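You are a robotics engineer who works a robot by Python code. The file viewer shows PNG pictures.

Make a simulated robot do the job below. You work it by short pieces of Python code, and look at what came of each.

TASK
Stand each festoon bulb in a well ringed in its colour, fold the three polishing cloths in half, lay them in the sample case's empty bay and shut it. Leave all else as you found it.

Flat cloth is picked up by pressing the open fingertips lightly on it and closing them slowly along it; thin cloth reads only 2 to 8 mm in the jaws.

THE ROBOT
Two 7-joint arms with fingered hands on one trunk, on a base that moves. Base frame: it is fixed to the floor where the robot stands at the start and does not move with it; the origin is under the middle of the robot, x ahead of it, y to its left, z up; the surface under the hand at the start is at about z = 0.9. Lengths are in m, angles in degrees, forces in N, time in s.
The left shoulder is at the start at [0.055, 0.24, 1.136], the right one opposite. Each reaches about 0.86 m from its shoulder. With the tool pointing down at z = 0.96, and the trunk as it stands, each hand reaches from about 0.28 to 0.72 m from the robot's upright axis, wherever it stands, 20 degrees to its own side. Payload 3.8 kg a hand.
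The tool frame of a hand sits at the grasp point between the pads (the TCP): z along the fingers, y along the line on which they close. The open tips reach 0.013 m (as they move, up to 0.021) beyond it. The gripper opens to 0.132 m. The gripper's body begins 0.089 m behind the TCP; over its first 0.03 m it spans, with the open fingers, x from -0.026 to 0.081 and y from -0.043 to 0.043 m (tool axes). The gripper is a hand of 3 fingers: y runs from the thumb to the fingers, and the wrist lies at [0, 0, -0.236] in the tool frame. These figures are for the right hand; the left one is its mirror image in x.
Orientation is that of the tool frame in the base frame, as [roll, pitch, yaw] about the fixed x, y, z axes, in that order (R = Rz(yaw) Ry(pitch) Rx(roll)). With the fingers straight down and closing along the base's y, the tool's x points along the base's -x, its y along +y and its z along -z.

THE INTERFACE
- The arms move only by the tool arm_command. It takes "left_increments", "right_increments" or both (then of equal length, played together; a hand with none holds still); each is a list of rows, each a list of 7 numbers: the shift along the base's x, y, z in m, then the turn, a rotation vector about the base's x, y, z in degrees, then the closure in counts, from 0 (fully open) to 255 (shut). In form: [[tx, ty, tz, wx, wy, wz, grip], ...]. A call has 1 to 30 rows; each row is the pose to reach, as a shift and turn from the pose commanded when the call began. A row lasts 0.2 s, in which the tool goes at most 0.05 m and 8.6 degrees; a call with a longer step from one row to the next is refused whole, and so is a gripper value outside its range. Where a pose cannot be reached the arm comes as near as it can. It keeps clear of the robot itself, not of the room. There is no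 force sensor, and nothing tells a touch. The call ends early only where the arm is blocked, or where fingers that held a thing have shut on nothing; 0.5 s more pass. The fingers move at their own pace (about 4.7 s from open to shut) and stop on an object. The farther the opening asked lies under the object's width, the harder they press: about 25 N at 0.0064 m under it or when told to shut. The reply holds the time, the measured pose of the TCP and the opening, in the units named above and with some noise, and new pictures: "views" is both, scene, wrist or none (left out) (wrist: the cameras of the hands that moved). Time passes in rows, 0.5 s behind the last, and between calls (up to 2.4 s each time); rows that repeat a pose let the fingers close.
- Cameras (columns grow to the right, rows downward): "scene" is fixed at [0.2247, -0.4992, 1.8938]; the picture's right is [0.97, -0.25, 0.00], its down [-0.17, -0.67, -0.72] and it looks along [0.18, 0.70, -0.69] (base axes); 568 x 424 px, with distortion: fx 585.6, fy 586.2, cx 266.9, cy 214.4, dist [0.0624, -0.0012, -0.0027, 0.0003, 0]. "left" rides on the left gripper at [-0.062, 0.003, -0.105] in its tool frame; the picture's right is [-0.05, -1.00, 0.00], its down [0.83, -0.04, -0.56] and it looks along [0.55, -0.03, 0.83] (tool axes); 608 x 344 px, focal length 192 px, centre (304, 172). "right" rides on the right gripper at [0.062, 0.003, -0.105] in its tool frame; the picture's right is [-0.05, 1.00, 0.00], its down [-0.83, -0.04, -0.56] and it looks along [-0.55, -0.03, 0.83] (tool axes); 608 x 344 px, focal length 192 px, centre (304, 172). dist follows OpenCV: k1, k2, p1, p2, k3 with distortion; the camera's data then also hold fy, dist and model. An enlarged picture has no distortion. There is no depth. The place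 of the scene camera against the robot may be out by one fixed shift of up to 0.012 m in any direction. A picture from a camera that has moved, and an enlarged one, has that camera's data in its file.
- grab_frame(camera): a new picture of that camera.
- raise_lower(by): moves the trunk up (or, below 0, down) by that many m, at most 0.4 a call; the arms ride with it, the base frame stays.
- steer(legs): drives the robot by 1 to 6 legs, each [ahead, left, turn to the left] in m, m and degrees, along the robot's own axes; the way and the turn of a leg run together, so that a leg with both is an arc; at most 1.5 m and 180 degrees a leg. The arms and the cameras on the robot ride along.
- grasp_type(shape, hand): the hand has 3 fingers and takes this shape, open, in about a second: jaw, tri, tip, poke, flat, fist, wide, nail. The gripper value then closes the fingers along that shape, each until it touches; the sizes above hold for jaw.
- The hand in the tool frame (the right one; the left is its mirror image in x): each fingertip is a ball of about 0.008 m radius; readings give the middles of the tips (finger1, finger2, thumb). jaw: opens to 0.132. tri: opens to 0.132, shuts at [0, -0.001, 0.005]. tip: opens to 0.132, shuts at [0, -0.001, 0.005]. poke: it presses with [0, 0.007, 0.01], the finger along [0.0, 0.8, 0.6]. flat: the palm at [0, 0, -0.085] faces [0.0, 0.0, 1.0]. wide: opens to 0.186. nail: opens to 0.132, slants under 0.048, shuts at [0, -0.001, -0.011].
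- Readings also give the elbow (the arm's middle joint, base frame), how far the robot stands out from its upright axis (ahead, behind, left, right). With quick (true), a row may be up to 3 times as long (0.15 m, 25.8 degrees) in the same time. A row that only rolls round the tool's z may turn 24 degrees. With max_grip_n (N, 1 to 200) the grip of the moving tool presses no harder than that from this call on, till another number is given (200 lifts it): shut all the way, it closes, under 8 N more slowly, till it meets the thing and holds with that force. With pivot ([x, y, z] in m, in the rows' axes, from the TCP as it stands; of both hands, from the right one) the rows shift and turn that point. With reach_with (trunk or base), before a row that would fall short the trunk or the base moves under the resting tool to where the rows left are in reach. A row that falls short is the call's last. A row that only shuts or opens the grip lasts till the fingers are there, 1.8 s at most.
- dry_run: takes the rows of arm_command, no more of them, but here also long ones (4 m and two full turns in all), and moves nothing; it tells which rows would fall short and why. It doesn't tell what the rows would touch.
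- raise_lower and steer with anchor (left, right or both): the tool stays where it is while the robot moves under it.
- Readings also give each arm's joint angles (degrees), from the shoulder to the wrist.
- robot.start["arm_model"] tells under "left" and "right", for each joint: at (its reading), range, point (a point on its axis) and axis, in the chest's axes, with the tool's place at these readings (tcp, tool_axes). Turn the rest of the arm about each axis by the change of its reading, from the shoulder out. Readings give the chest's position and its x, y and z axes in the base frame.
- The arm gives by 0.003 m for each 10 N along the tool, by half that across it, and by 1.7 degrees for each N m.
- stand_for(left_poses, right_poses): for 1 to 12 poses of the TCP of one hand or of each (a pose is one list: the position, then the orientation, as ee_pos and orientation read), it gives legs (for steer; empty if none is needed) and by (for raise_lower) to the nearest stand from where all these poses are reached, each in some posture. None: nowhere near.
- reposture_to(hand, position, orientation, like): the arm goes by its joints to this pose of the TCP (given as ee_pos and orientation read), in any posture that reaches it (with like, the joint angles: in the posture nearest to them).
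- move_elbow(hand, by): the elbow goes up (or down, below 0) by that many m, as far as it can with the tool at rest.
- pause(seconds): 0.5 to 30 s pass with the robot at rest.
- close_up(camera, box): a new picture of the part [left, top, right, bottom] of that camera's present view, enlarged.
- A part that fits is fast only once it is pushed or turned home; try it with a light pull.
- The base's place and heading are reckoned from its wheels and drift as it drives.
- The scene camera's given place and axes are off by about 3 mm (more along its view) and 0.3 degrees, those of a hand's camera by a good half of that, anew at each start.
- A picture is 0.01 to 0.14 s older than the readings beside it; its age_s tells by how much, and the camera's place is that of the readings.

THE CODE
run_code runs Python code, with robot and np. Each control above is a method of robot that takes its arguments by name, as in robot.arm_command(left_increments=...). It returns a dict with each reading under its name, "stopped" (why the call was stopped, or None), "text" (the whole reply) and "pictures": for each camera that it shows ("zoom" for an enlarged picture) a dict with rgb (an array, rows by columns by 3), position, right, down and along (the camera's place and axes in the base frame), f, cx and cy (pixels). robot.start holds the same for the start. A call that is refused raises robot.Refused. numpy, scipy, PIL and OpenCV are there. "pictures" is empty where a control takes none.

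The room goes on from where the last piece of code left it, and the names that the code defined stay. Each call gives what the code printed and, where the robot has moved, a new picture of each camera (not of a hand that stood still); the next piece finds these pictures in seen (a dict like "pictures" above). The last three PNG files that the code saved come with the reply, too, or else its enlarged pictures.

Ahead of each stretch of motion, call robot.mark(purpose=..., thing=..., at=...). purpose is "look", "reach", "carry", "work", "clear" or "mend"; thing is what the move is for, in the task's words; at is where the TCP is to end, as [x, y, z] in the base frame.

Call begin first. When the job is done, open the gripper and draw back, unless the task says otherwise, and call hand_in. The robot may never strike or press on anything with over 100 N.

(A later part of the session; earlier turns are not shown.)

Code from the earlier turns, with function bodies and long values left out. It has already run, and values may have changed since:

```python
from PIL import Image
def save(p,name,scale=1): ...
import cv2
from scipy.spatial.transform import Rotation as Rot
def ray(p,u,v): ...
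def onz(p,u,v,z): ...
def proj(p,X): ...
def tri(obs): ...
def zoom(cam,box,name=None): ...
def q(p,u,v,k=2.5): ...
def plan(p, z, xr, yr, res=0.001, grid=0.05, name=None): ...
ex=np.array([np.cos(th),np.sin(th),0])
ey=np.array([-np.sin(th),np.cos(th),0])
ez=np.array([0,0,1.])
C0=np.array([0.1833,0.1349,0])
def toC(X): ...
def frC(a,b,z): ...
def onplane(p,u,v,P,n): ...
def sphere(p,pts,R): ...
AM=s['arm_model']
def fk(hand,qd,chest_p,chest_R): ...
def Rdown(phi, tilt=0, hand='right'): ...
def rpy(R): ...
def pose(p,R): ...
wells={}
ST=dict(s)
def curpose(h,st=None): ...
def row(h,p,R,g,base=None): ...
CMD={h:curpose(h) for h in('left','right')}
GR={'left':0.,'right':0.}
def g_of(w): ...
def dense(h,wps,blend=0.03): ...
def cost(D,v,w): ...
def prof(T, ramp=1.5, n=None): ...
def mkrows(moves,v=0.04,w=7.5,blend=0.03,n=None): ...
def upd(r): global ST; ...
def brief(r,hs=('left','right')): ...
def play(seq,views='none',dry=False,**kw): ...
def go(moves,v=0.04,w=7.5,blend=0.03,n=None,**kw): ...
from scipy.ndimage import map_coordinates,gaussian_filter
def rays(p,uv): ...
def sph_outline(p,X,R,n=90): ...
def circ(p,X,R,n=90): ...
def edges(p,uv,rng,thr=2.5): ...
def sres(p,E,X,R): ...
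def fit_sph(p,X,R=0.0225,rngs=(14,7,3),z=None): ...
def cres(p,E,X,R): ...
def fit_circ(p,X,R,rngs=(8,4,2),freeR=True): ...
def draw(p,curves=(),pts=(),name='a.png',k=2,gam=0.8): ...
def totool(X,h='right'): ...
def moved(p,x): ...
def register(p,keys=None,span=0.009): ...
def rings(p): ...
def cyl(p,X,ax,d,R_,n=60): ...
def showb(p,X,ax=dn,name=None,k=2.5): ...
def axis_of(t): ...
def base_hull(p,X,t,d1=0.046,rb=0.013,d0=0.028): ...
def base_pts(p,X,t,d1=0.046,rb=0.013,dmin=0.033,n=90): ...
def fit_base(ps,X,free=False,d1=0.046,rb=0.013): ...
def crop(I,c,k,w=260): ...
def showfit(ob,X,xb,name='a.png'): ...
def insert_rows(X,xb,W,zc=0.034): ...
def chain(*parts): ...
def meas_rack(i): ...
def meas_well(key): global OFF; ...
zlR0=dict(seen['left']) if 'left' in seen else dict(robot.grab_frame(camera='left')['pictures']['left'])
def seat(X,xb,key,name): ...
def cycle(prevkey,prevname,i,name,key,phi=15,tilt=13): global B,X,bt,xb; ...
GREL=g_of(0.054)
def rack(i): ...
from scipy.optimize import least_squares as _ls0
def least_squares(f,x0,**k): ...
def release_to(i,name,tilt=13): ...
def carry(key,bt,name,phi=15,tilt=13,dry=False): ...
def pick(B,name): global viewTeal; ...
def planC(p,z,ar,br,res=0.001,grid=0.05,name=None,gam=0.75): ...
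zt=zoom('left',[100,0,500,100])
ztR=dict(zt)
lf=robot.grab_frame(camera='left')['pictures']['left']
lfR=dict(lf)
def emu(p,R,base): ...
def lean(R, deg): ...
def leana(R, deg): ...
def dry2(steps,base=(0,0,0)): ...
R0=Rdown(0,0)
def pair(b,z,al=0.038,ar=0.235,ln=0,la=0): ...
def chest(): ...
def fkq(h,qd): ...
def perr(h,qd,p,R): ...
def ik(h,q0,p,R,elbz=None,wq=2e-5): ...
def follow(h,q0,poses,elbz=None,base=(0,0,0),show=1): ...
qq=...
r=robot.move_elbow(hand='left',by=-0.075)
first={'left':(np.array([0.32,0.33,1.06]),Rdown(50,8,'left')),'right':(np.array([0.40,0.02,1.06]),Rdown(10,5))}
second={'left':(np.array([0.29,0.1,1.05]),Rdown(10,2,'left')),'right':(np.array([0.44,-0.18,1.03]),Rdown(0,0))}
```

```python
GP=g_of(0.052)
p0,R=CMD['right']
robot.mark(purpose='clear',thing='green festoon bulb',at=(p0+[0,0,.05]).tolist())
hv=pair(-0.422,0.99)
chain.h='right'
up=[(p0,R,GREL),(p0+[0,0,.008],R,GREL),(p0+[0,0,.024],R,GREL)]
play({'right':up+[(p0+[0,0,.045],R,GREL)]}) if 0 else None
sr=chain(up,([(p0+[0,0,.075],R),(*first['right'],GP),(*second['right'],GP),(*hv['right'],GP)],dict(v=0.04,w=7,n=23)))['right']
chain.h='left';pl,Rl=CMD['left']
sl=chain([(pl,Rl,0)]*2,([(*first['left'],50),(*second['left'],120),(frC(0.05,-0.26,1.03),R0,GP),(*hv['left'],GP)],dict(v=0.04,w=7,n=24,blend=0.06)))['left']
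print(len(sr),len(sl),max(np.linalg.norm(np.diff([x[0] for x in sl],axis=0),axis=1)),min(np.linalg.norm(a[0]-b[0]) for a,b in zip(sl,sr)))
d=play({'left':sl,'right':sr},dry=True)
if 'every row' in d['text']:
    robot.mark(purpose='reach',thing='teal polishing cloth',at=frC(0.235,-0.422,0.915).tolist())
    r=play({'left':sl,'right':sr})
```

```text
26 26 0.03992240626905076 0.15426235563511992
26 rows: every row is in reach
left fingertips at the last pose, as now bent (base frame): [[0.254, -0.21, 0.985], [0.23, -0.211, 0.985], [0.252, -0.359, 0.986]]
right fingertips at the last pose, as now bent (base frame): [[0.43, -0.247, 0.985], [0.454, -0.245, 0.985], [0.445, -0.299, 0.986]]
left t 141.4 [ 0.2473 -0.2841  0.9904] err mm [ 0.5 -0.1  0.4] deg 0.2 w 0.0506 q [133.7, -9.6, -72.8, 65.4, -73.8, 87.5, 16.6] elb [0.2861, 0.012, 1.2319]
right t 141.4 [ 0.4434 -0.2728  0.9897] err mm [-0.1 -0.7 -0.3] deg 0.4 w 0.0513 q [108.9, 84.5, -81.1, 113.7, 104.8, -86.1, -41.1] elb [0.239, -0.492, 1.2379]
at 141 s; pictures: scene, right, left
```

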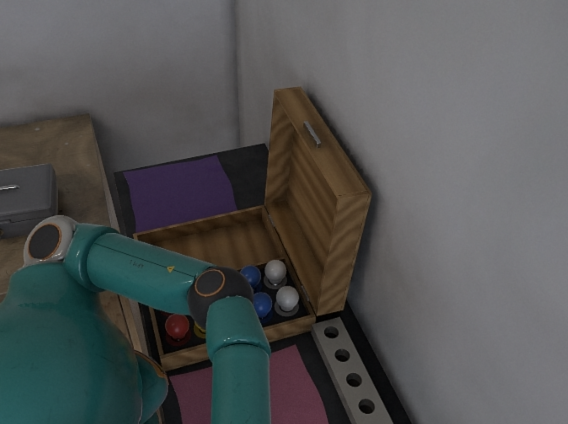

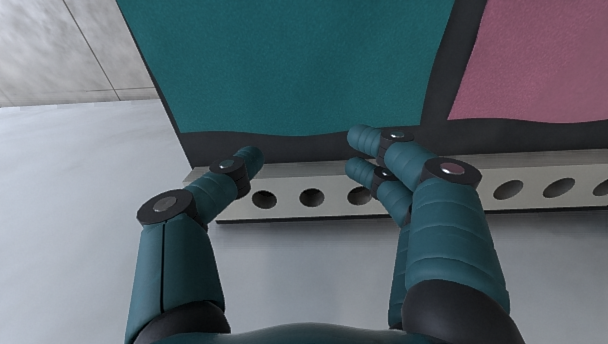

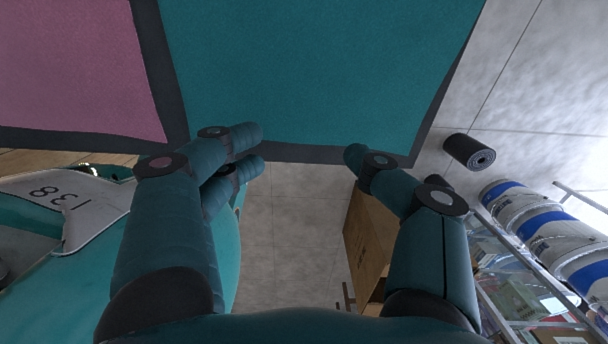

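```python
hl,hr=seen['left'],seen['right']
T=Image.new('RGB',(1400,760))
T.paste(planC(hl,0.902,(-0.06,0.32),(-0.60,-0.25),res=0.0005,name=None),(0,0));T.paste(planC(hr,0.904,(-0.06,0.32),(-0.60,-0.25),res=0.0005),(700,0));T.save('a.png')
print('carton',[onz(hl,u,v,0).round(2).tolist() for u,v in[(343,235),(357,180),(355,300)]],[onz(hl,u,v,0.4).round(2).tolist() for u,v in[(400,235),(385,290),(362,305)]])
draw(zoom('left',[200,150,500,344]),name='b.png',k=2)
def cloth_mask(p,name):
    hsv=cv2.cvtColor(np.asarray(p['rgb']).astype(np.uint8),cv2.COLOR_RGB2HSV).astype(int);h,s_,v=hsv[...,0],hsv[...,1],hsv[...,2]
    return {'teal':(abs(h-93)<8)&(s_>110),'pink':(abs(h-165)<12)&(s_>60),'purple':(abs(h-130)<12)&(s_>80)}[name]
for nm,p,z,uvs in(('L',hl,0.902,[(189,143),(409,156),(290,146),(160,5),(482,5),(176,70),(440,80)]),('R',hr,0.904,[(181,133),(420,124),(300,135),(120,5),(454,5),(152,70),(433,70)])):
    print(nm,[toC(onz(p,u,v,z))[:2].round(3).tolist() for u,v in uvs])
```

```text
carton [[-1.04, -0.78, 0.0], [-0.44, -0.74, 0.0], [-2.23, -1.2, 0.0]] [[-0.51, -0.91, 0.4], [-1.12, -1.04, 0.4], [-1.38, -0.94, 0.4]]
L [[0.003, -0.297], [0.0, -0.544], [0.005, -0.408], [0.119, -0.307], [0.132, -0.553], [0.075, -0.305], [0.08, -0.544]]
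R [[0.246, -0.551], [0.248, -0.304], [0.254, -0.427], [0.144, -0.556], [0.156, -0.305], [0.187, -0.553], [0.199, -0.307]]
at 141 s; pictures: a.png, b.png
```

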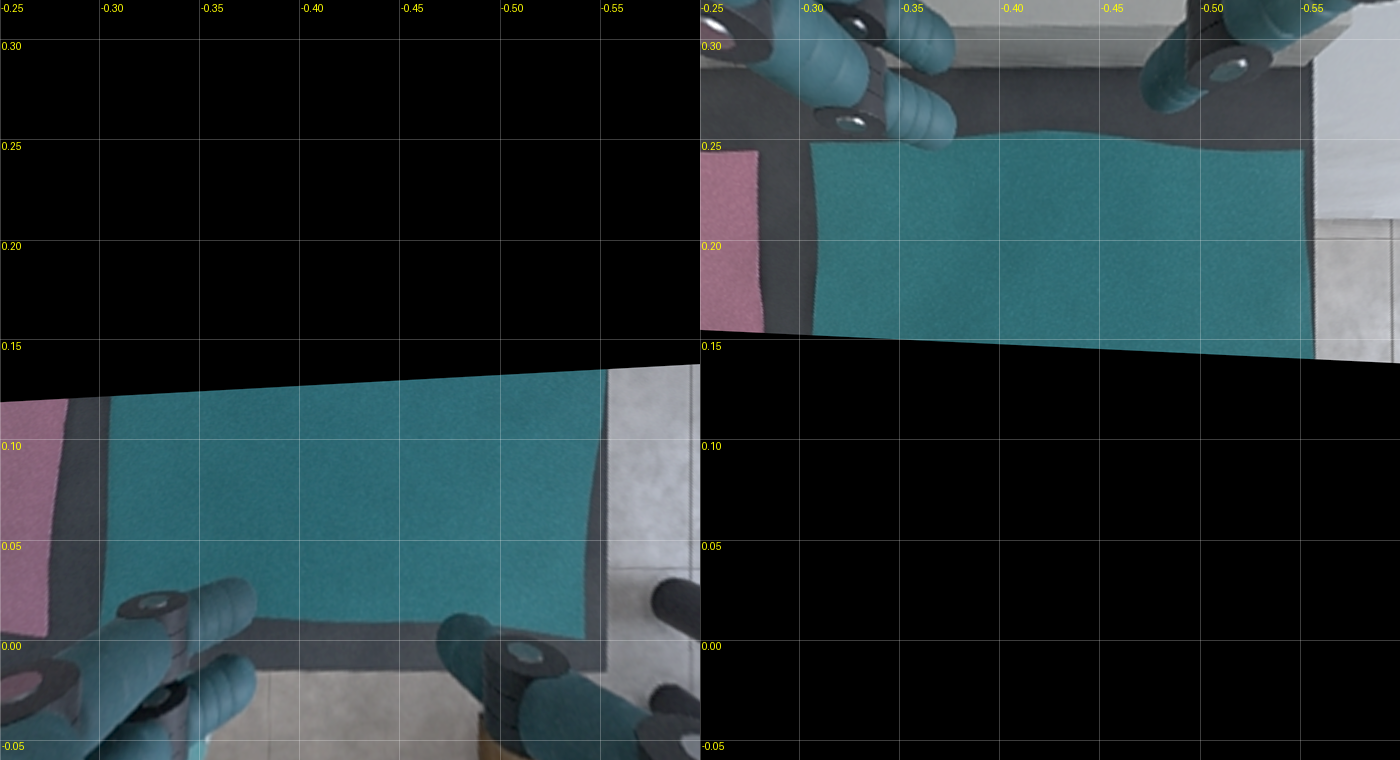

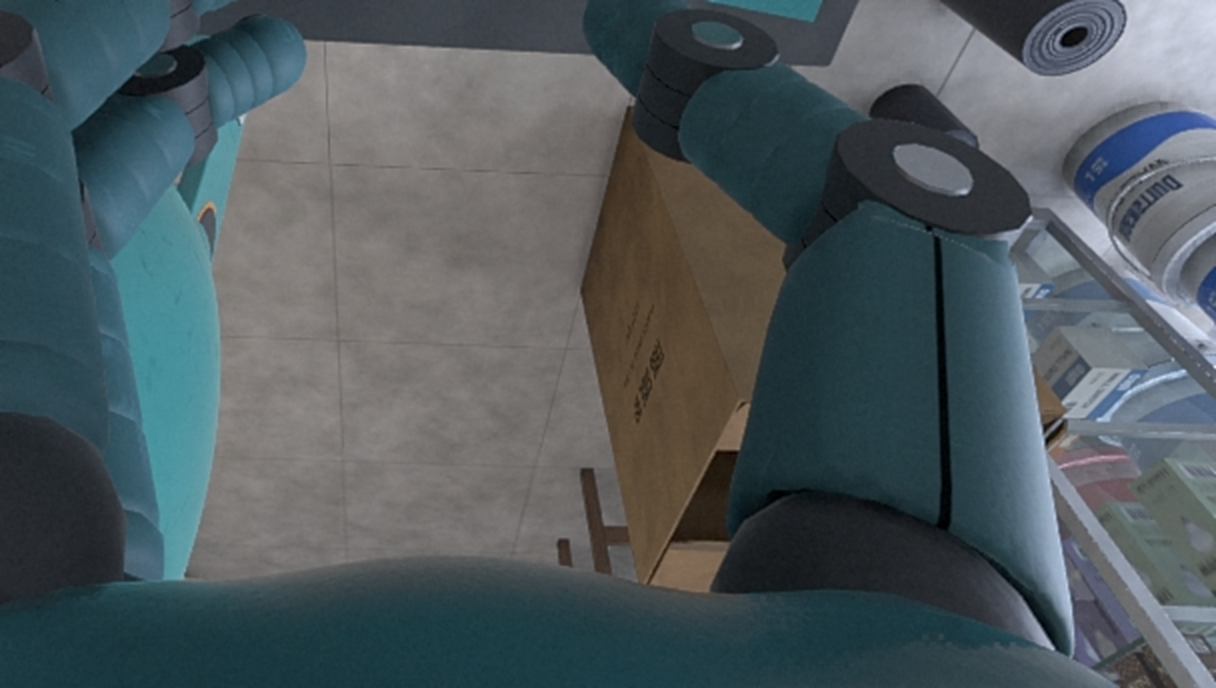

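```python
robot.mark(purpose='reach',thing='teal polishing cloth',at=frC(0.230,-0.429,0.915).tolist())
tl,tr=frC(0.033,-0.4225,0.9155),frC(0.230,-0.429,0.9165)
def down2(tl,tr,fr=((.4,.15),(.9,.4),(1,.65),(1,.85),(1,.96),(1,1))):
    out={}
    for h,t in(('left',tl),('right',tr)):
        p0,R=CMD[h];out[h]=[(np.r_[p0[:2]+(t-p0)[:2]*f,p0[2]+(t-p0)[2]*g],R,GR[h]) for f,g in fr]
    return out
r=play(down2(tl,tr));print(r['left_fingertips'],r['right_fingertips'])
def both_zoom(box=(170,40,440,215),name='a.png'):
    T=Image.new('RGB',(1216,688*2));o={}
    for i,c in enumerate(('left','right')):
        o[c]=zoom(c,list(box));T.paste(draw(o[c],name=None,k=2,gam=.7),(0,688*i))
    T.save(name);return o
zz=both_zoom()
```

```text
left t 143.0 [ 0.2422 -0.2853  0.9154] err mm [ 0.3 -0.5 -0.1] deg 0.2 w 0.0506 q [127.6, -12.5, -79.4, 67.5, -78.1, 80.9, 18.7] elb [0.291, 0.0071, 1.1919]
right t 143.0 [ 0.4385 -0.2789  0.9161] err mm [-0.4  0.5 -0.4] deg 0.3 w 0.0513 q [102.7, 84.1, -86.1, 116.5, 97.7, -76.8, -39.9] elb [0.242, -0.4969, 1.2149]
[[-0.012, 0.0336, 0.0069], [0.0116, 0.034, 0.0064], [-0.0001, -0.0346, 0.0043]] [[0.0121, 0.0352, 0.0065], [-0.0124, 0.0339, 0.0062], [0.0, -0.0346, 0.0038]]
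at 143 s; pictures: scene, right, left, a.png
```

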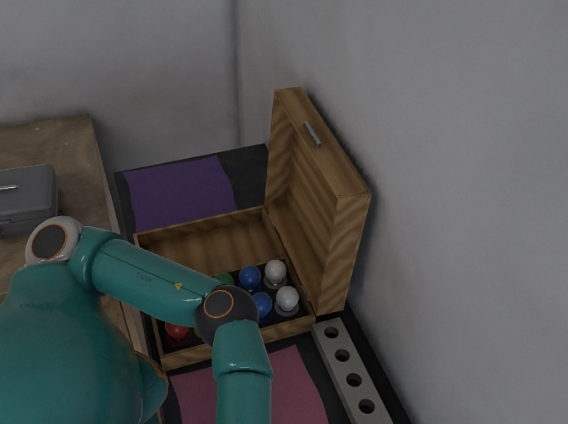

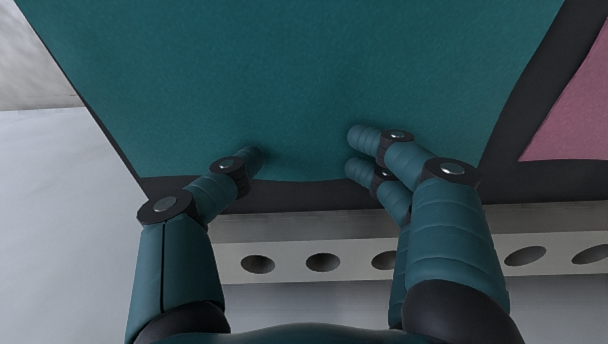

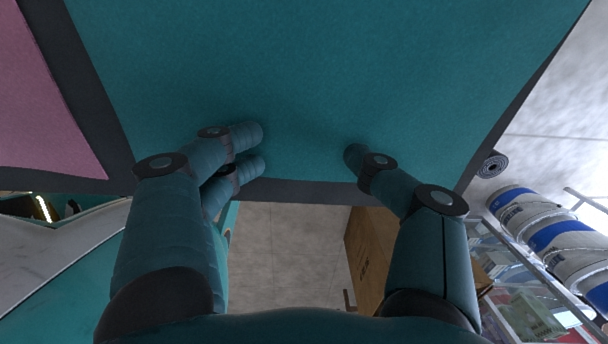

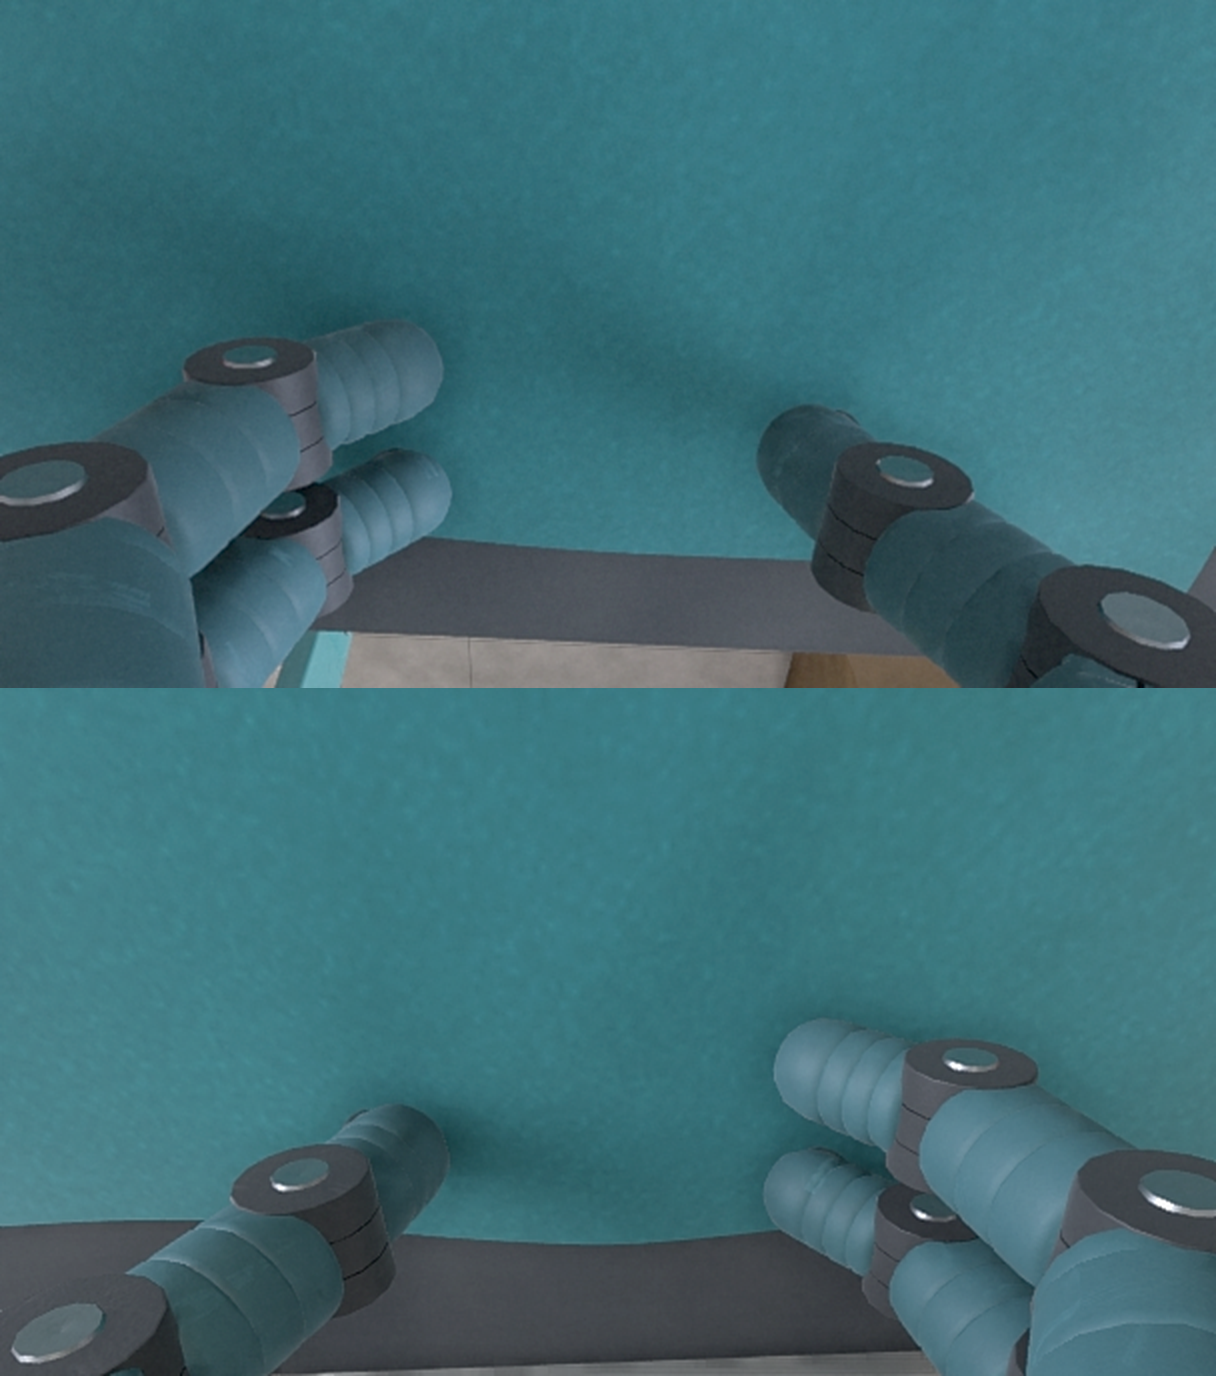

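```python
def corner(p,u,v,w=4):
    g=cv2.cvtColor(np.asarray(p['rgb']).astype(np.uint8),cv2.COLOR_RGB2GRAY)
    return u,v
def edge_line(p,a,b,n=15,rng=4):
    a,b=np.array(a,float),np.array(b,float);uv=a+(b-a)*np.linspace(0,1,n)[:,None]
    edges(p,circ(p,wells['redR'],.02,8),1);im=p['_s'];t=(b-a)/np.linalg.norm(b-a);nn=np.array([t[1],-t[0]]);ts=np.arange(-rng,rng+.01,.1);out=[]
    for c in uv:
        Q=c+ts[:,None]*nn;pr=np.stack([map_coordinates(im[...,k],[Q[:,1],Q[:,0]],order=3,mode='nearest') for k in range(3)],1)
        g=np.linalg.norm(pr[6:]-pr[:-6],axis=1);out.append(Q[g.argmax()+3])
    return np.array(out)
def sweep(p1,p2,ar,br,zs_=np.arange(0.890,0.915,0.0005)):
    A,Bb=np.meshgrid(np.arange(*ar,0.0005),np.arange(*br,0.0005),indexing='ij');sc_=[]
    for z in zs_:
        P=C0+A.ravel()[:,None]*ex+Bb.ravel()[:,None]*ey+z*ez;I=[]
        for p in(p1,p2):
            uv=proj(p,P);im=np.asarray(p['rgb'],float);x=np.stack([map_coordinates(im[...,k],[uv[:,1],uv[:,0]],order=1,mode='nearest') for k in range(3)],1)
            x=x/(x.sum(1,keepdims=True)+30);I.append(x-x.mean(0))
        sc_.append(((I[0]-I[1])**2).mean())
    return round(zs_[int(np.argmin(sc_))],4)
nl,nr=seen['left'],seen['right']
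print('left',sweep(hl,nl,(0.05,0.10),(-0.32,-0.265)),sweep(hl,nl,(0.05,0.10),(-0.55,-0.52)),sweep(hl,nl,(-0.005,0.02),(-0.43,-0.41)))
print('right',sweep(hr,nr,(0.17,0.22),(-0.32,-0.27)),sweep(hr,nr,(0.18,0.23),(-0.556,-0.53)),sweep(hr,nr,(0.24,0.27),(-0.44,-0.415)))
```

```text
left 0.896 0.89 0.9015
right 0.904 0.89 0.904
at 143 s; pictures: none, as the robot has not moved
```

```python
def shift2(dl,dr,n=2,g=None,**kw):
    out={}
    for h,d in(('left',dl),('right',dr)):
        if d is None: continue
        p0,R=CMD[h];out[h]=[(p0+np.array(d)*(i+1)/n,R,GR[h] if g is None else g) for i in range(n)]
    r=play(out,**kw);print(r['left_fingertips'],r['right_fingertips']);return r
r=shift2([0,0,-.003],[0,0,-.003],n=1)
zz2=both_zoom()
```

```text
left t 143.5 [ 0.2416 -0.2849  0.9123] err mm [-0.3 -0.1 -0.2] deg 0.2 w 0.0506 q [127.3, -12.6, -79.7, 67.5, -78.3, 80.6, 18.7] elb [0.291, 0.0071, 1.1912]
right t 143.5 [ 0.4386 -0.2785  0.9155] err mm [-0.3  0.9  2. ] deg 0.4 w 0.0519 q [102.5, 84.0, -86.1, 116.4, 97.7, -76.6, -39.9] elb [0.242, -0.4969, 1.2149]
[[-0.012, 0.0336, 0.0069], [0.0116, 0.034, 0.0064], [-0.0001, -0.0346, 0.0043]] [[0.012, 0.0335, 0.0054], [-0.0122, 0.0341, 0.0048], [-0.0001, -0.0352, 0.006]]
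at 144 s; pictures: scene, left, a.png
```

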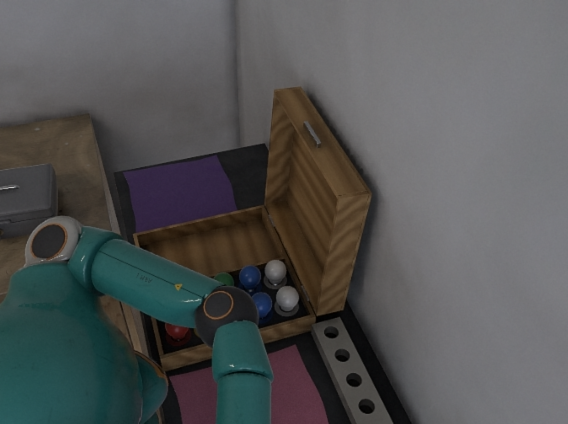

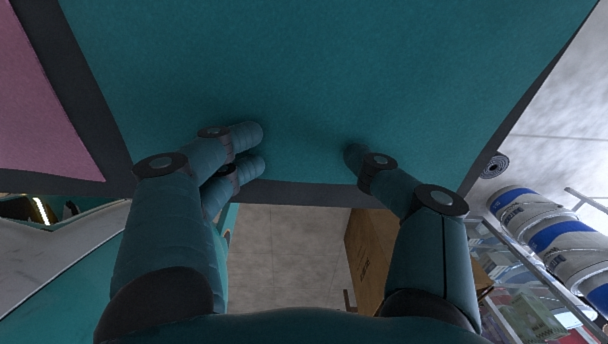

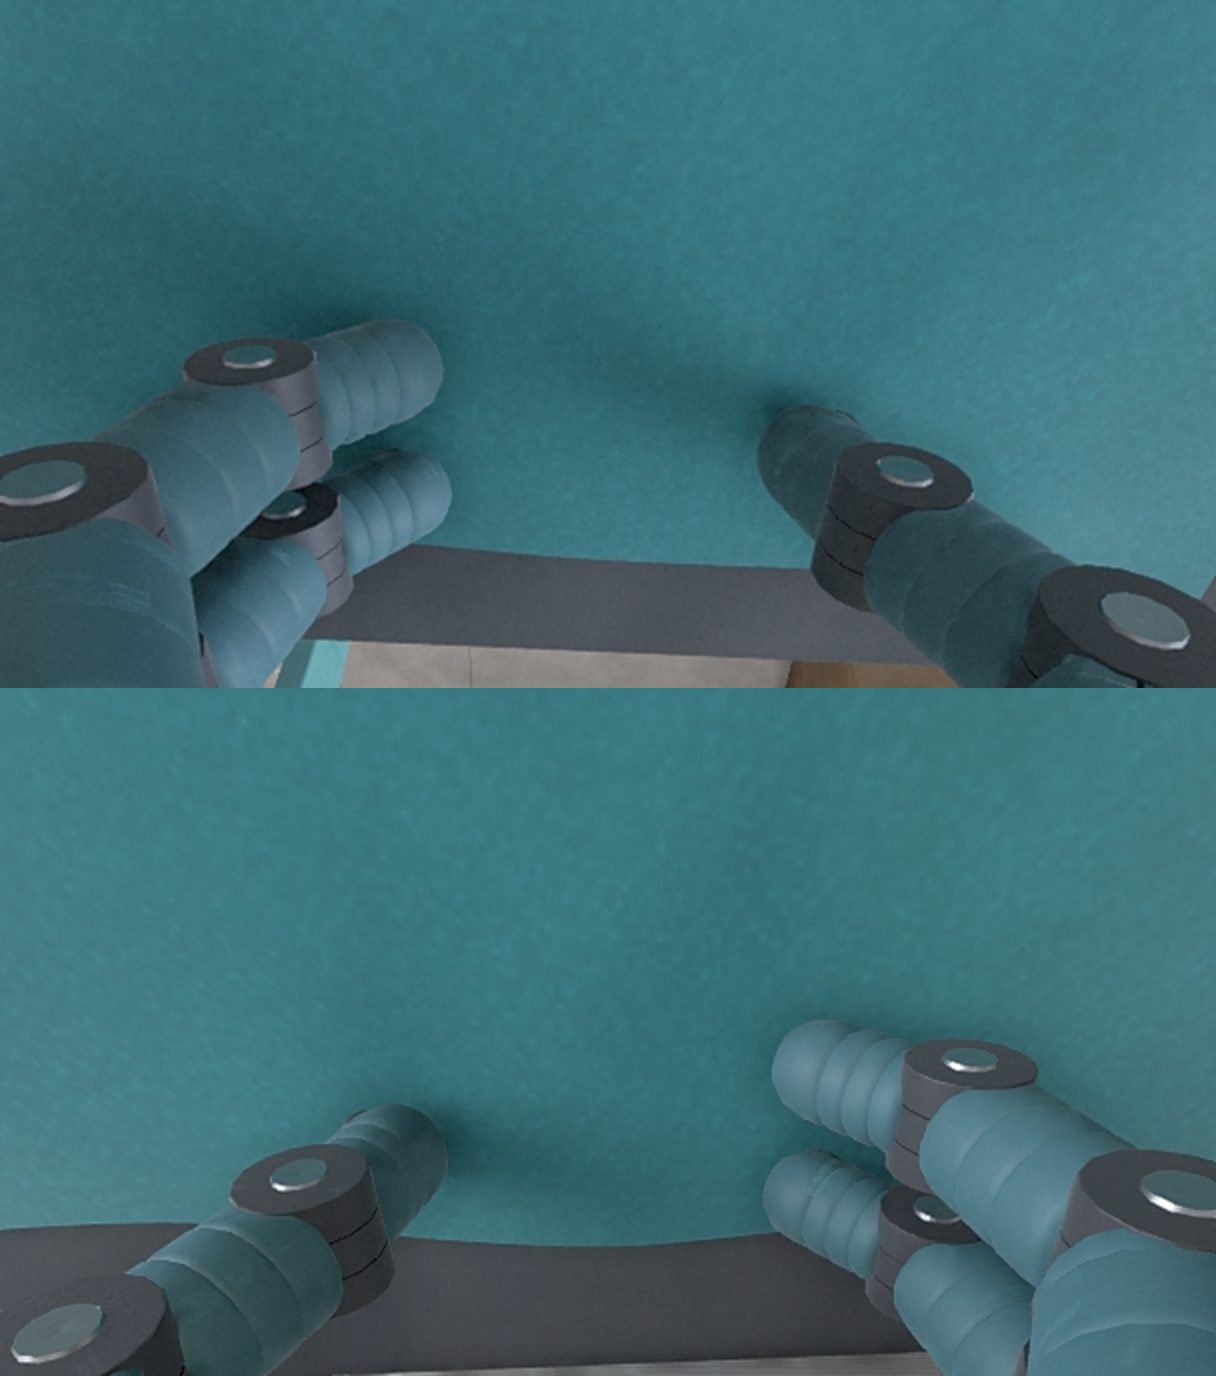

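```python
r=shift2([0,0,-.0033],None,n=1);brief(r,['right'])
```

```text
left t 144.0 [ 0.2419 -0.2848  0.9113] err mm [0.  0.  2.1] deg 0.2 w 0.0508 q [127.2, -12.7, -79.8, 67.4, -78.3, 80.6, 18.7] elb [0.291, 0.007, 1.1899]
[[-0.012, 0.0336, 0.0069], [0.0127, 0.0341, 0.0049], [-0.0001, -0.0346, 0.0043]] [[0.012, 0.0335, 0.0054], [-0.0122, 0.0341, 0.0048], [-0.0004, -0.0364, 0.0037]]
right t 144.0 [ 0.4385 -0.2785  0.9149] err mm [-0.4  0.9  1.4] deg 0.4 w 0.0539 q [102.5, 84.0, -86.1, 116.4, 97.6, -76.6, -39.9] elb [0.2419, -0.4968, 1.214]
at 144 s; pictures: scene
```

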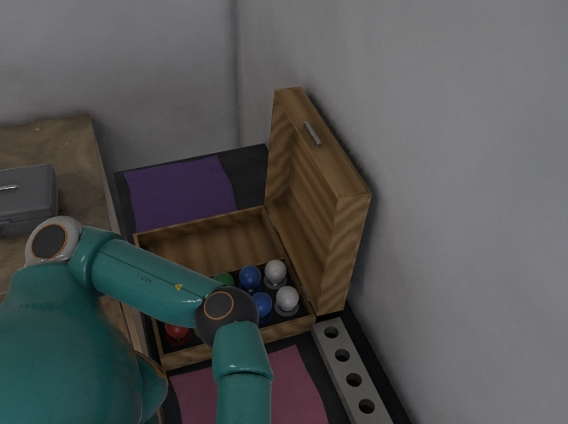

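```python
robot.mark(purpose='work',thing='teal polishing cloth',at=CMD['right'][0].tolist())
def pinch_rows():
    gs=[g_of(w) for w in np.linspace(0.052,0.015,9)[1:]]+[255]
    return {h:[(CMD[h][0],CMD[h][1],g) for g in gs] for h in('left','right')}
r=play(pinch_rows(),max_grip_n=20);print(r['left_fingertips'],r['right_fingertips'])
zz=both_zoom((130,20,480,218))
```

```text
time: 145.4
left_ee_pos: [0.2417, -0.2859, 0.9119]
left_orientation: [-179.9, -0.1, -176.4]
left_gripper_width: 0.0425
left_shape: jaw
left_fingertips: [[-0.012, 0.0315, 0.0064], [0.0117, 0.0285, 0.0064], [0.0, -0.0307, 0.0053]]
left_joint angles: [127.3, -12.7, -79.7, 67.3, -78.3, 80.6, 18.7]
left_elbow: [0.291, 0.007, 1.1899]
right_ee_pos: [0.4383, -0.2791, 0.9155]
right_orientation: [179.8, 0.2, -176.4]
right_gripper_width: 0.0453
right_shape: jaw
right_fingertips: [[0.0123, 0.0302, 0.0046], [-0.0116, 0.0314, 0.0059], [-0.0005, -0.0329, 0.0041]]
right_joint angles: [102.6, 84.1, -86.0, 116.5, 97.7, -76.8, -39.9]
right_elbow: [0.2421, -0.4971, 1.2149]
left joints allow a turn about the tool's z of: [190.0, -160.0]
right joints allow a turn about the tool's z of: [210.0, -130.0]
trunk travel left (down, up): [-0.435, 0.046]
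robot x, y, heading: [-0.0031, 0.0001, -0.1]
stands out: [0.49, 0.28, 0.32, 0.57]
chest position: [0.0177, -0.0001, 1.1392]
chest axes: [[0.95, 0.0, -0.3124], [0.0, 1.0, 0.0001], [0.3124, -0.0001, 0.95]]
stopped in row 2 (right hand): the held thing left the tool; the commanded pose is now the measured one
STOPPED stopped in row 2 (right hand): the held thing left the tool; the commanded pose is now the measured one
left t 145.4 [ 0.2417 -0.2859  0.9119] err mm [-0.2 -1.1  2.7] deg 0.2 w 0.0425 q [127.3, -12.7, -79.7, 67.3, -78.3, 80.6, 18.7] elb [0.291, 0.007, 1.1899]
right t 145.4 [ 0.4383 -0.2791  0.9155] err mm [-0.6  0.3  2. ] deg 0.3 w 0.0453 q [102.6, 84.1, -86.0, 116.5, 97.7, -76.8, -39.9] elb [0.2421, -0.4971, 1.2149]
[[-0.012, 0.0315, 0.0064], [0.0117, 0.0285, 0.0064], [0.0, -0.0307, 0.0053]] [[0.0123, 0.0302, 0.0046], [-0.0116, 0.0314, 0.0059], [-0.0005, -0.0329, 0.0041]]
at 146 s; pictures: scene, right, left, a.png
```

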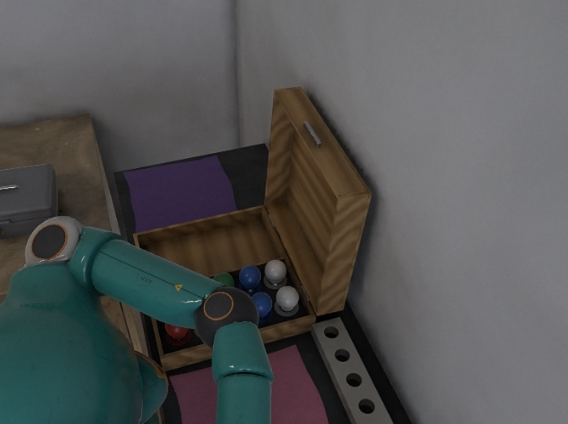

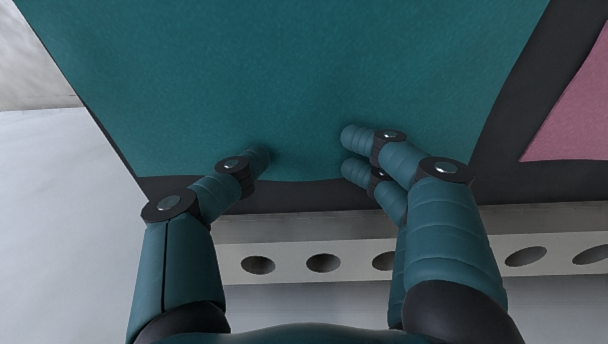

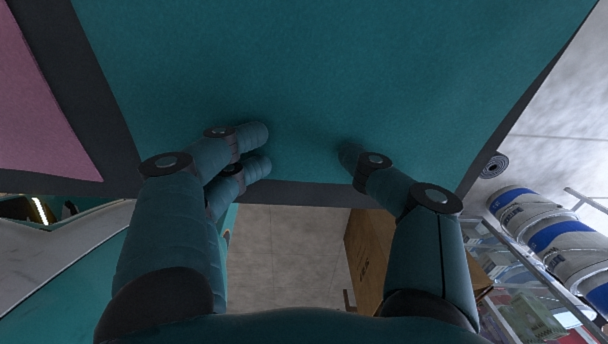

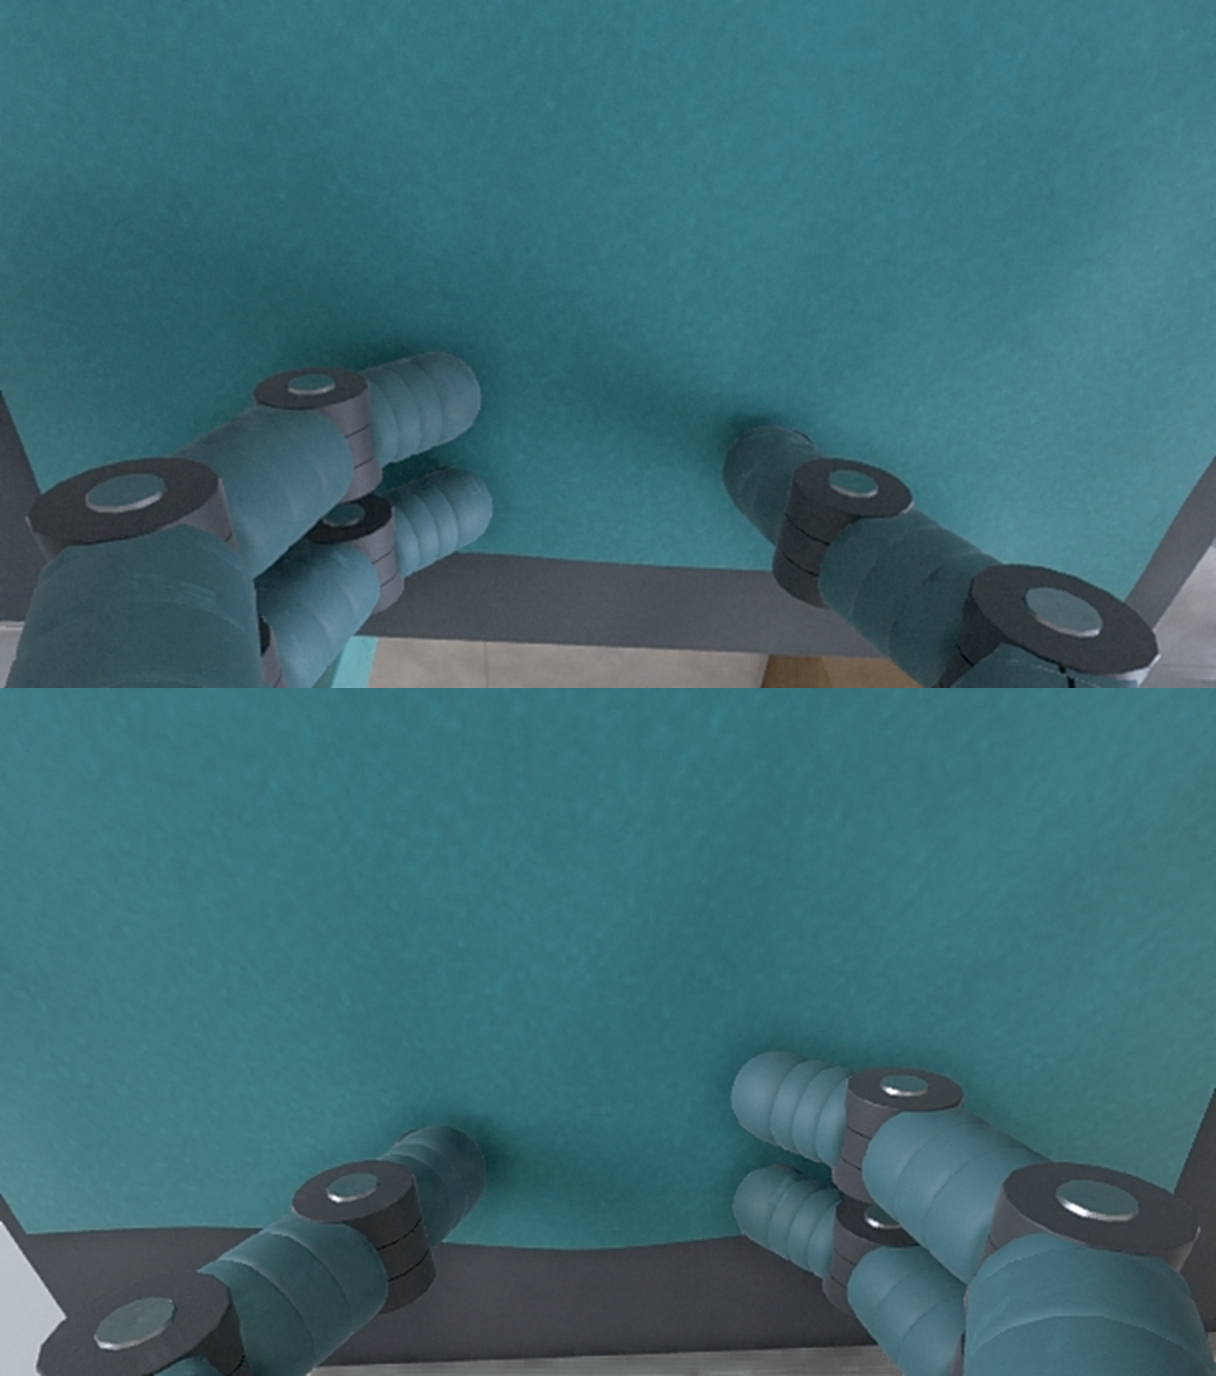

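```python
def cmd_z(h):
    t=robot.dry_run(**{h+'_increments':[[0,0,0,0,0,0,100]]})['text'];import re
    tips=np.array(eval(t.split('(base frame):')[1].strip().split('\n')[0]));p,R=curpose(h)
    now=p+np.array(ST[h+'_fingertips'])@R.T;return (tips-now).mean(0)
for h in('left','right'): print(h,(cmd_z(h)*1000).round(1))
def edges_b(p,z,as_,name='teal',br=(-0.60,-0.25)):
    m=cloth_mask(p,name).astype(np.float32);out=[]
    for a in as_:
        bs=np.arange(*br,0.0002);uv=proj(p,C0+a*ex+bs[:,None]*ey+z*ez);v=map_coordinates(m,[uv[:,1],uv[:,0]],order=1,mode='constant')>0.5
        out.append((a,round(bs[v].min(),4),round(bs[v].max(),4)) if v.any() else None)
    return out
ZL,ZR=0.8985,0.9025
for nm,p,z,as_ in(('L hover',hl,ZL,(0.06,0.09)),('L down',nl,ZL,(0.06,0.09)),('L now',seen['left'],ZL,(0.06,0.09)),('R hover',hr,ZR,(0.17,0.2)),('R down',nr,ZR,(0.17,0.2)),('R now',seen['right'],ZR,(0.17,0.2))):
    print(nm,np.array(edges_b(p,z,as_)).tolist())
```

```text
left [ 0.2  0.5 -0.5]
right [ 0.7  0.9 -1. ]
L hover [[0.06, -0.5462, -0.301], [0.09, -0.5506, -0.3016]]
L down [[0.06, -0.5456, -0.3016], [0.09, -0.5502, -0.3026]]
L now [[0.06, -0.546, -0.3094], [0.09, -0.5506, -0.3098]]
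R hover [[0.17, -0.5564, -0.3056], [0.2, -0.5542, -0.3072]]
R down [[0.17, -0.5552, -0.3046], [0.2, -0.5534, -0.308]]
R now [[0.17, -0.557, -0.312], [0.2, -0.5536, -0.315]]
at 146 s; pictures: scene
```

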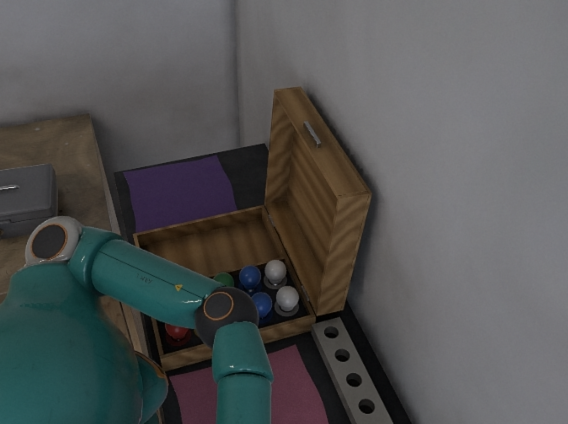

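```python
for h in('left','right'):
    CMD[h]=curpose(h);GR[h]=g_of(0.043)
Rp=lean(R0,1.7)
seq={}
for h in('left','right'):
    p0,R=CMD[h];p1=p0+[0,0,-0.003]
    seq[h]=[(p1,Rp,GR[h])]*2+[(p1,Rp,g_of(w)) for w in(0.0385,0.034,0.0295)]
r=play(seq);print(r['left_fingertips'],r['right_fingertips'])
zz=both_zoom((130,20,480,218))
for h,z,as_ in(('left',ZL,(0.06,0.09)),('right',ZR,(0.17,0.2))):
    print(h,np.array(edges_b(robot.grab_frame(camera=h)['pictures'][h],z,as_)).tolist())
```

```text
time: 147.8
left_ee_pos: [0.2417, -0.2852, 0.9118]
left_orientation: [178.5, -0.1, -176.4]
left_gripper_width: 0.0418
left_shape: jaw
left_fingertips: [[-0.0121, 0.0275, 0.0049], [0.0111, 0.0319, 0.0072], [-0.0001, -0.0311, 0.0039]]
left_joint angles: [127.7, -14.1, -79.7, 64.8, -77.4, 82.3, 17.4]
left_elbow: [0.2862, 0.0009, 1.1889]
right_ee_pos: [0.44, -0.2778, 0.9157]
right_orientation: [178.7, 0.1, -176.4]
right_gripper_width: 0.0488
right_shape: jaw
right_fingertips: [[0.0119, 0.0355, 0.0058], [-0.0118, 0.0338, 0.0068], [-0.0005, -0.0329, 0.0041]]
right_joint angles: [102.2, 84.3, -85.7, 115.9, 98.5, -76.1, -40.9]
right_elbow: [0.241, -0.4979, 1.2139]
left joints allow a turn about the tool's z of: [190.0, -160.0]
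right joints allow a turn about the tool's z of: [210.0, -130.0]
trunk travel left (down, up): [-0.435, 0.046]
robot x, y, heading: [-0.0031, 0.0002, -0.1]
stands out: [0.49, 0.28, 0.32, 0.57]
chest position: [0.0176, 0.0005, 1.1392]
chest axes: [[0.95, -0.0001, -0.3123], [-0.0001, 1.0, -0.0005], [0.3123, 0.0005, 0.95]]
stopped in row 3 (left hand): the held thing left the tool; the commanded pose is now the measured one
STOPPED stopped in row 3 (left hand): the held thing left the tool; the commanded pose is now the measured one
left t 147.8 [ 0.2417 -0.2852  0.9118] err mm [0.  0.7 2.9] deg 0.3 w 0.0418 q [127.7, -14.1, -79.7, 64.8, -77.4, 82.3, 17.4] elb [0.2862, 0.0009, 1.1889]
right t 147.8 [ 0.44   -0.2778  0.9157] err mm [1.7 1.3 3.2] deg 0.4 w 0.0488 q [102.2, 84.3, -85.7, 115.9, 98.5, -76.1, -40.9] elb [0.241, -0.4979, 1.2139]
[[-0.0121, 0.0275, 0.0049], [0.0111, 0.0319, 0.0072], [-0.0001, -0.0311, 0.0039]] [[0.0119, 0.0355, 0.0058], [-0.0118, 0.0338, 0.0068], [-0.0005, -0.0329, 0.0041]]
left [[0.06, -0.5472, -0.3152], [0.09, -0.5478, -0.3154]]
right [[0.17, -0.5488, -0.3142], [0.2, -0.5464, -0.3156]]
at 148 s; pictures: scene, a.png
```

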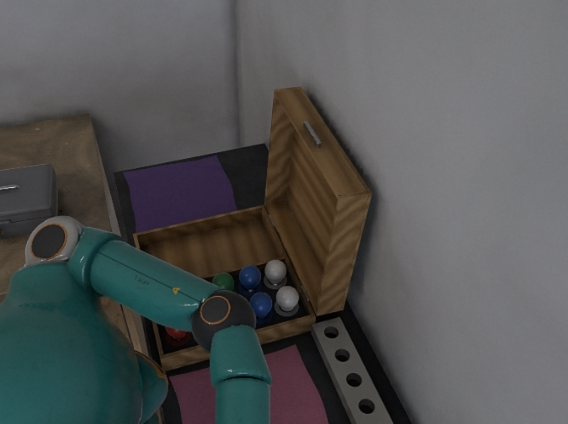

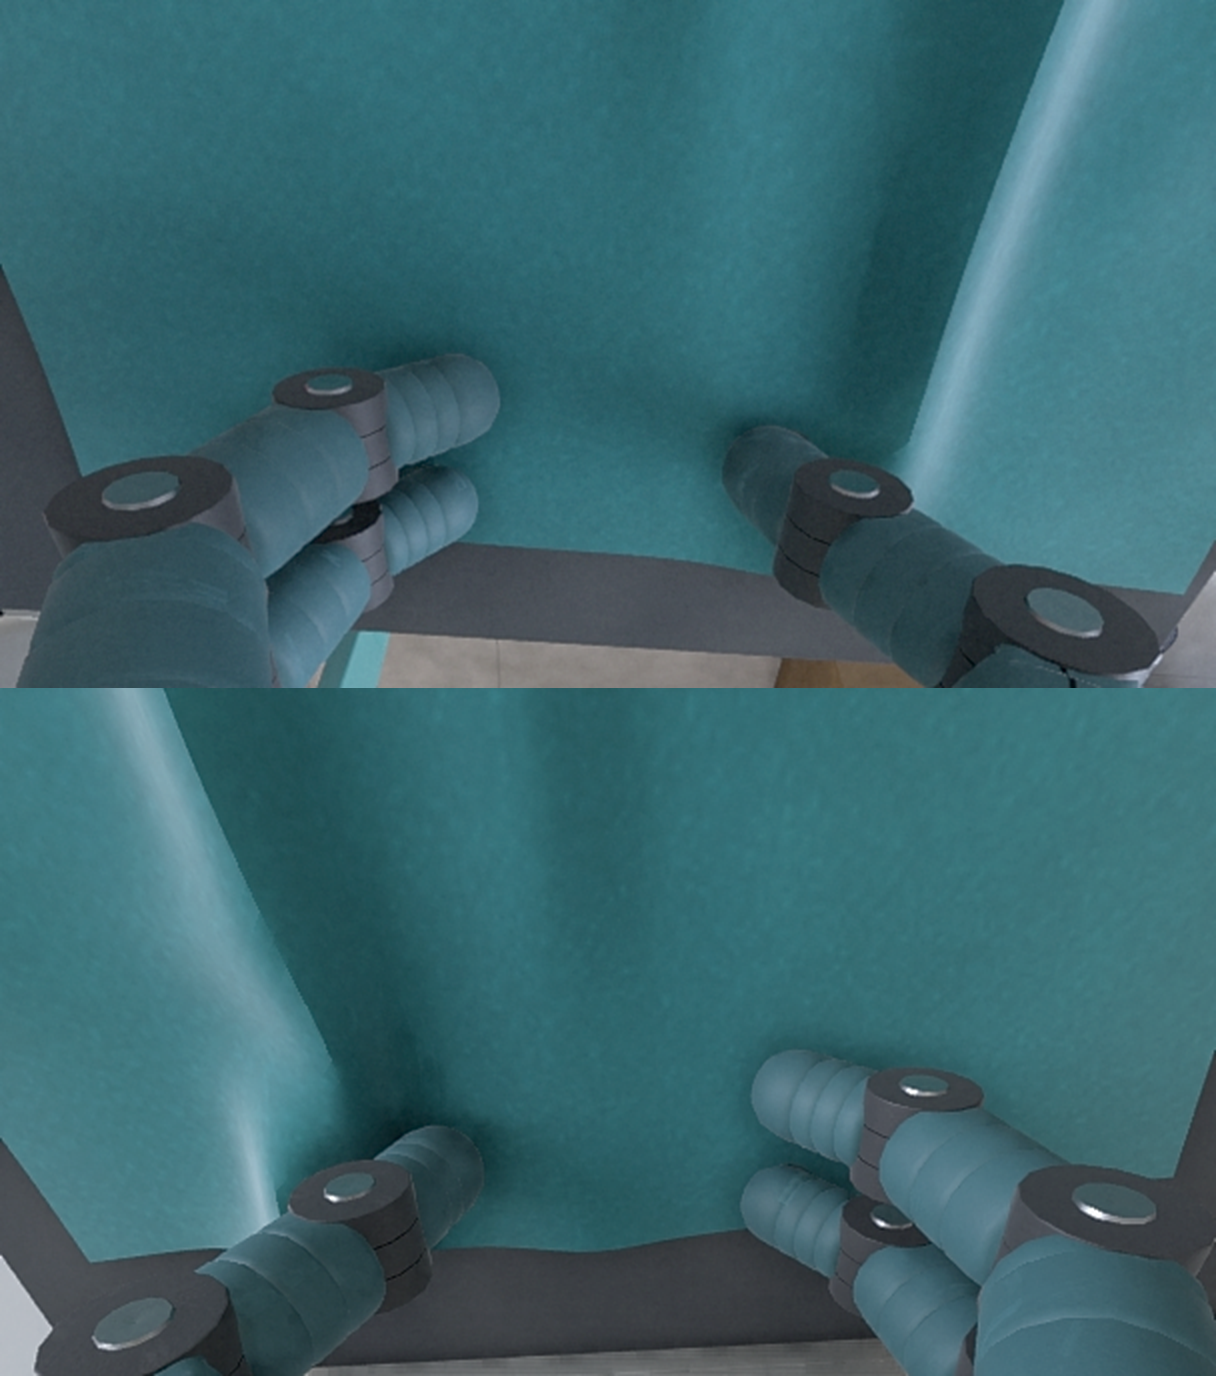

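```python
fl=robot.grab_frame(camera='left')['pictures']['left'];fr_=robot.grab_frame(camera='right')['pictures']['right']
T=Image.new('RGB',(1400,760))
T.paste(planC(fl,ZL,(-0.06,0.32),(-0.60,-0.25),res=0.0005,name=None),(0,0));T.paste(planC(fr_,ZR,(-0.06,0.32),(-0.60,-0.25),res=0.0005),(700,0));T.save('a.png')
T=Image.new('RGB',(1216,688*2))
for i,c in enumerate(('left','right')):
    z=zoom(c,[222,105,392,201]);p,R=curpose(c);tips=[p+R@np.array(t) for t in ST[c+'_fingertips']]
    T.paste(draw(z,[sph_outline(z,t,.008,40) for t in tips],name=None,k=2,gam=.6),(0,688*i))
T.save('b.png')
```

```text
at 148 s; pictures: a.png, b.png
```

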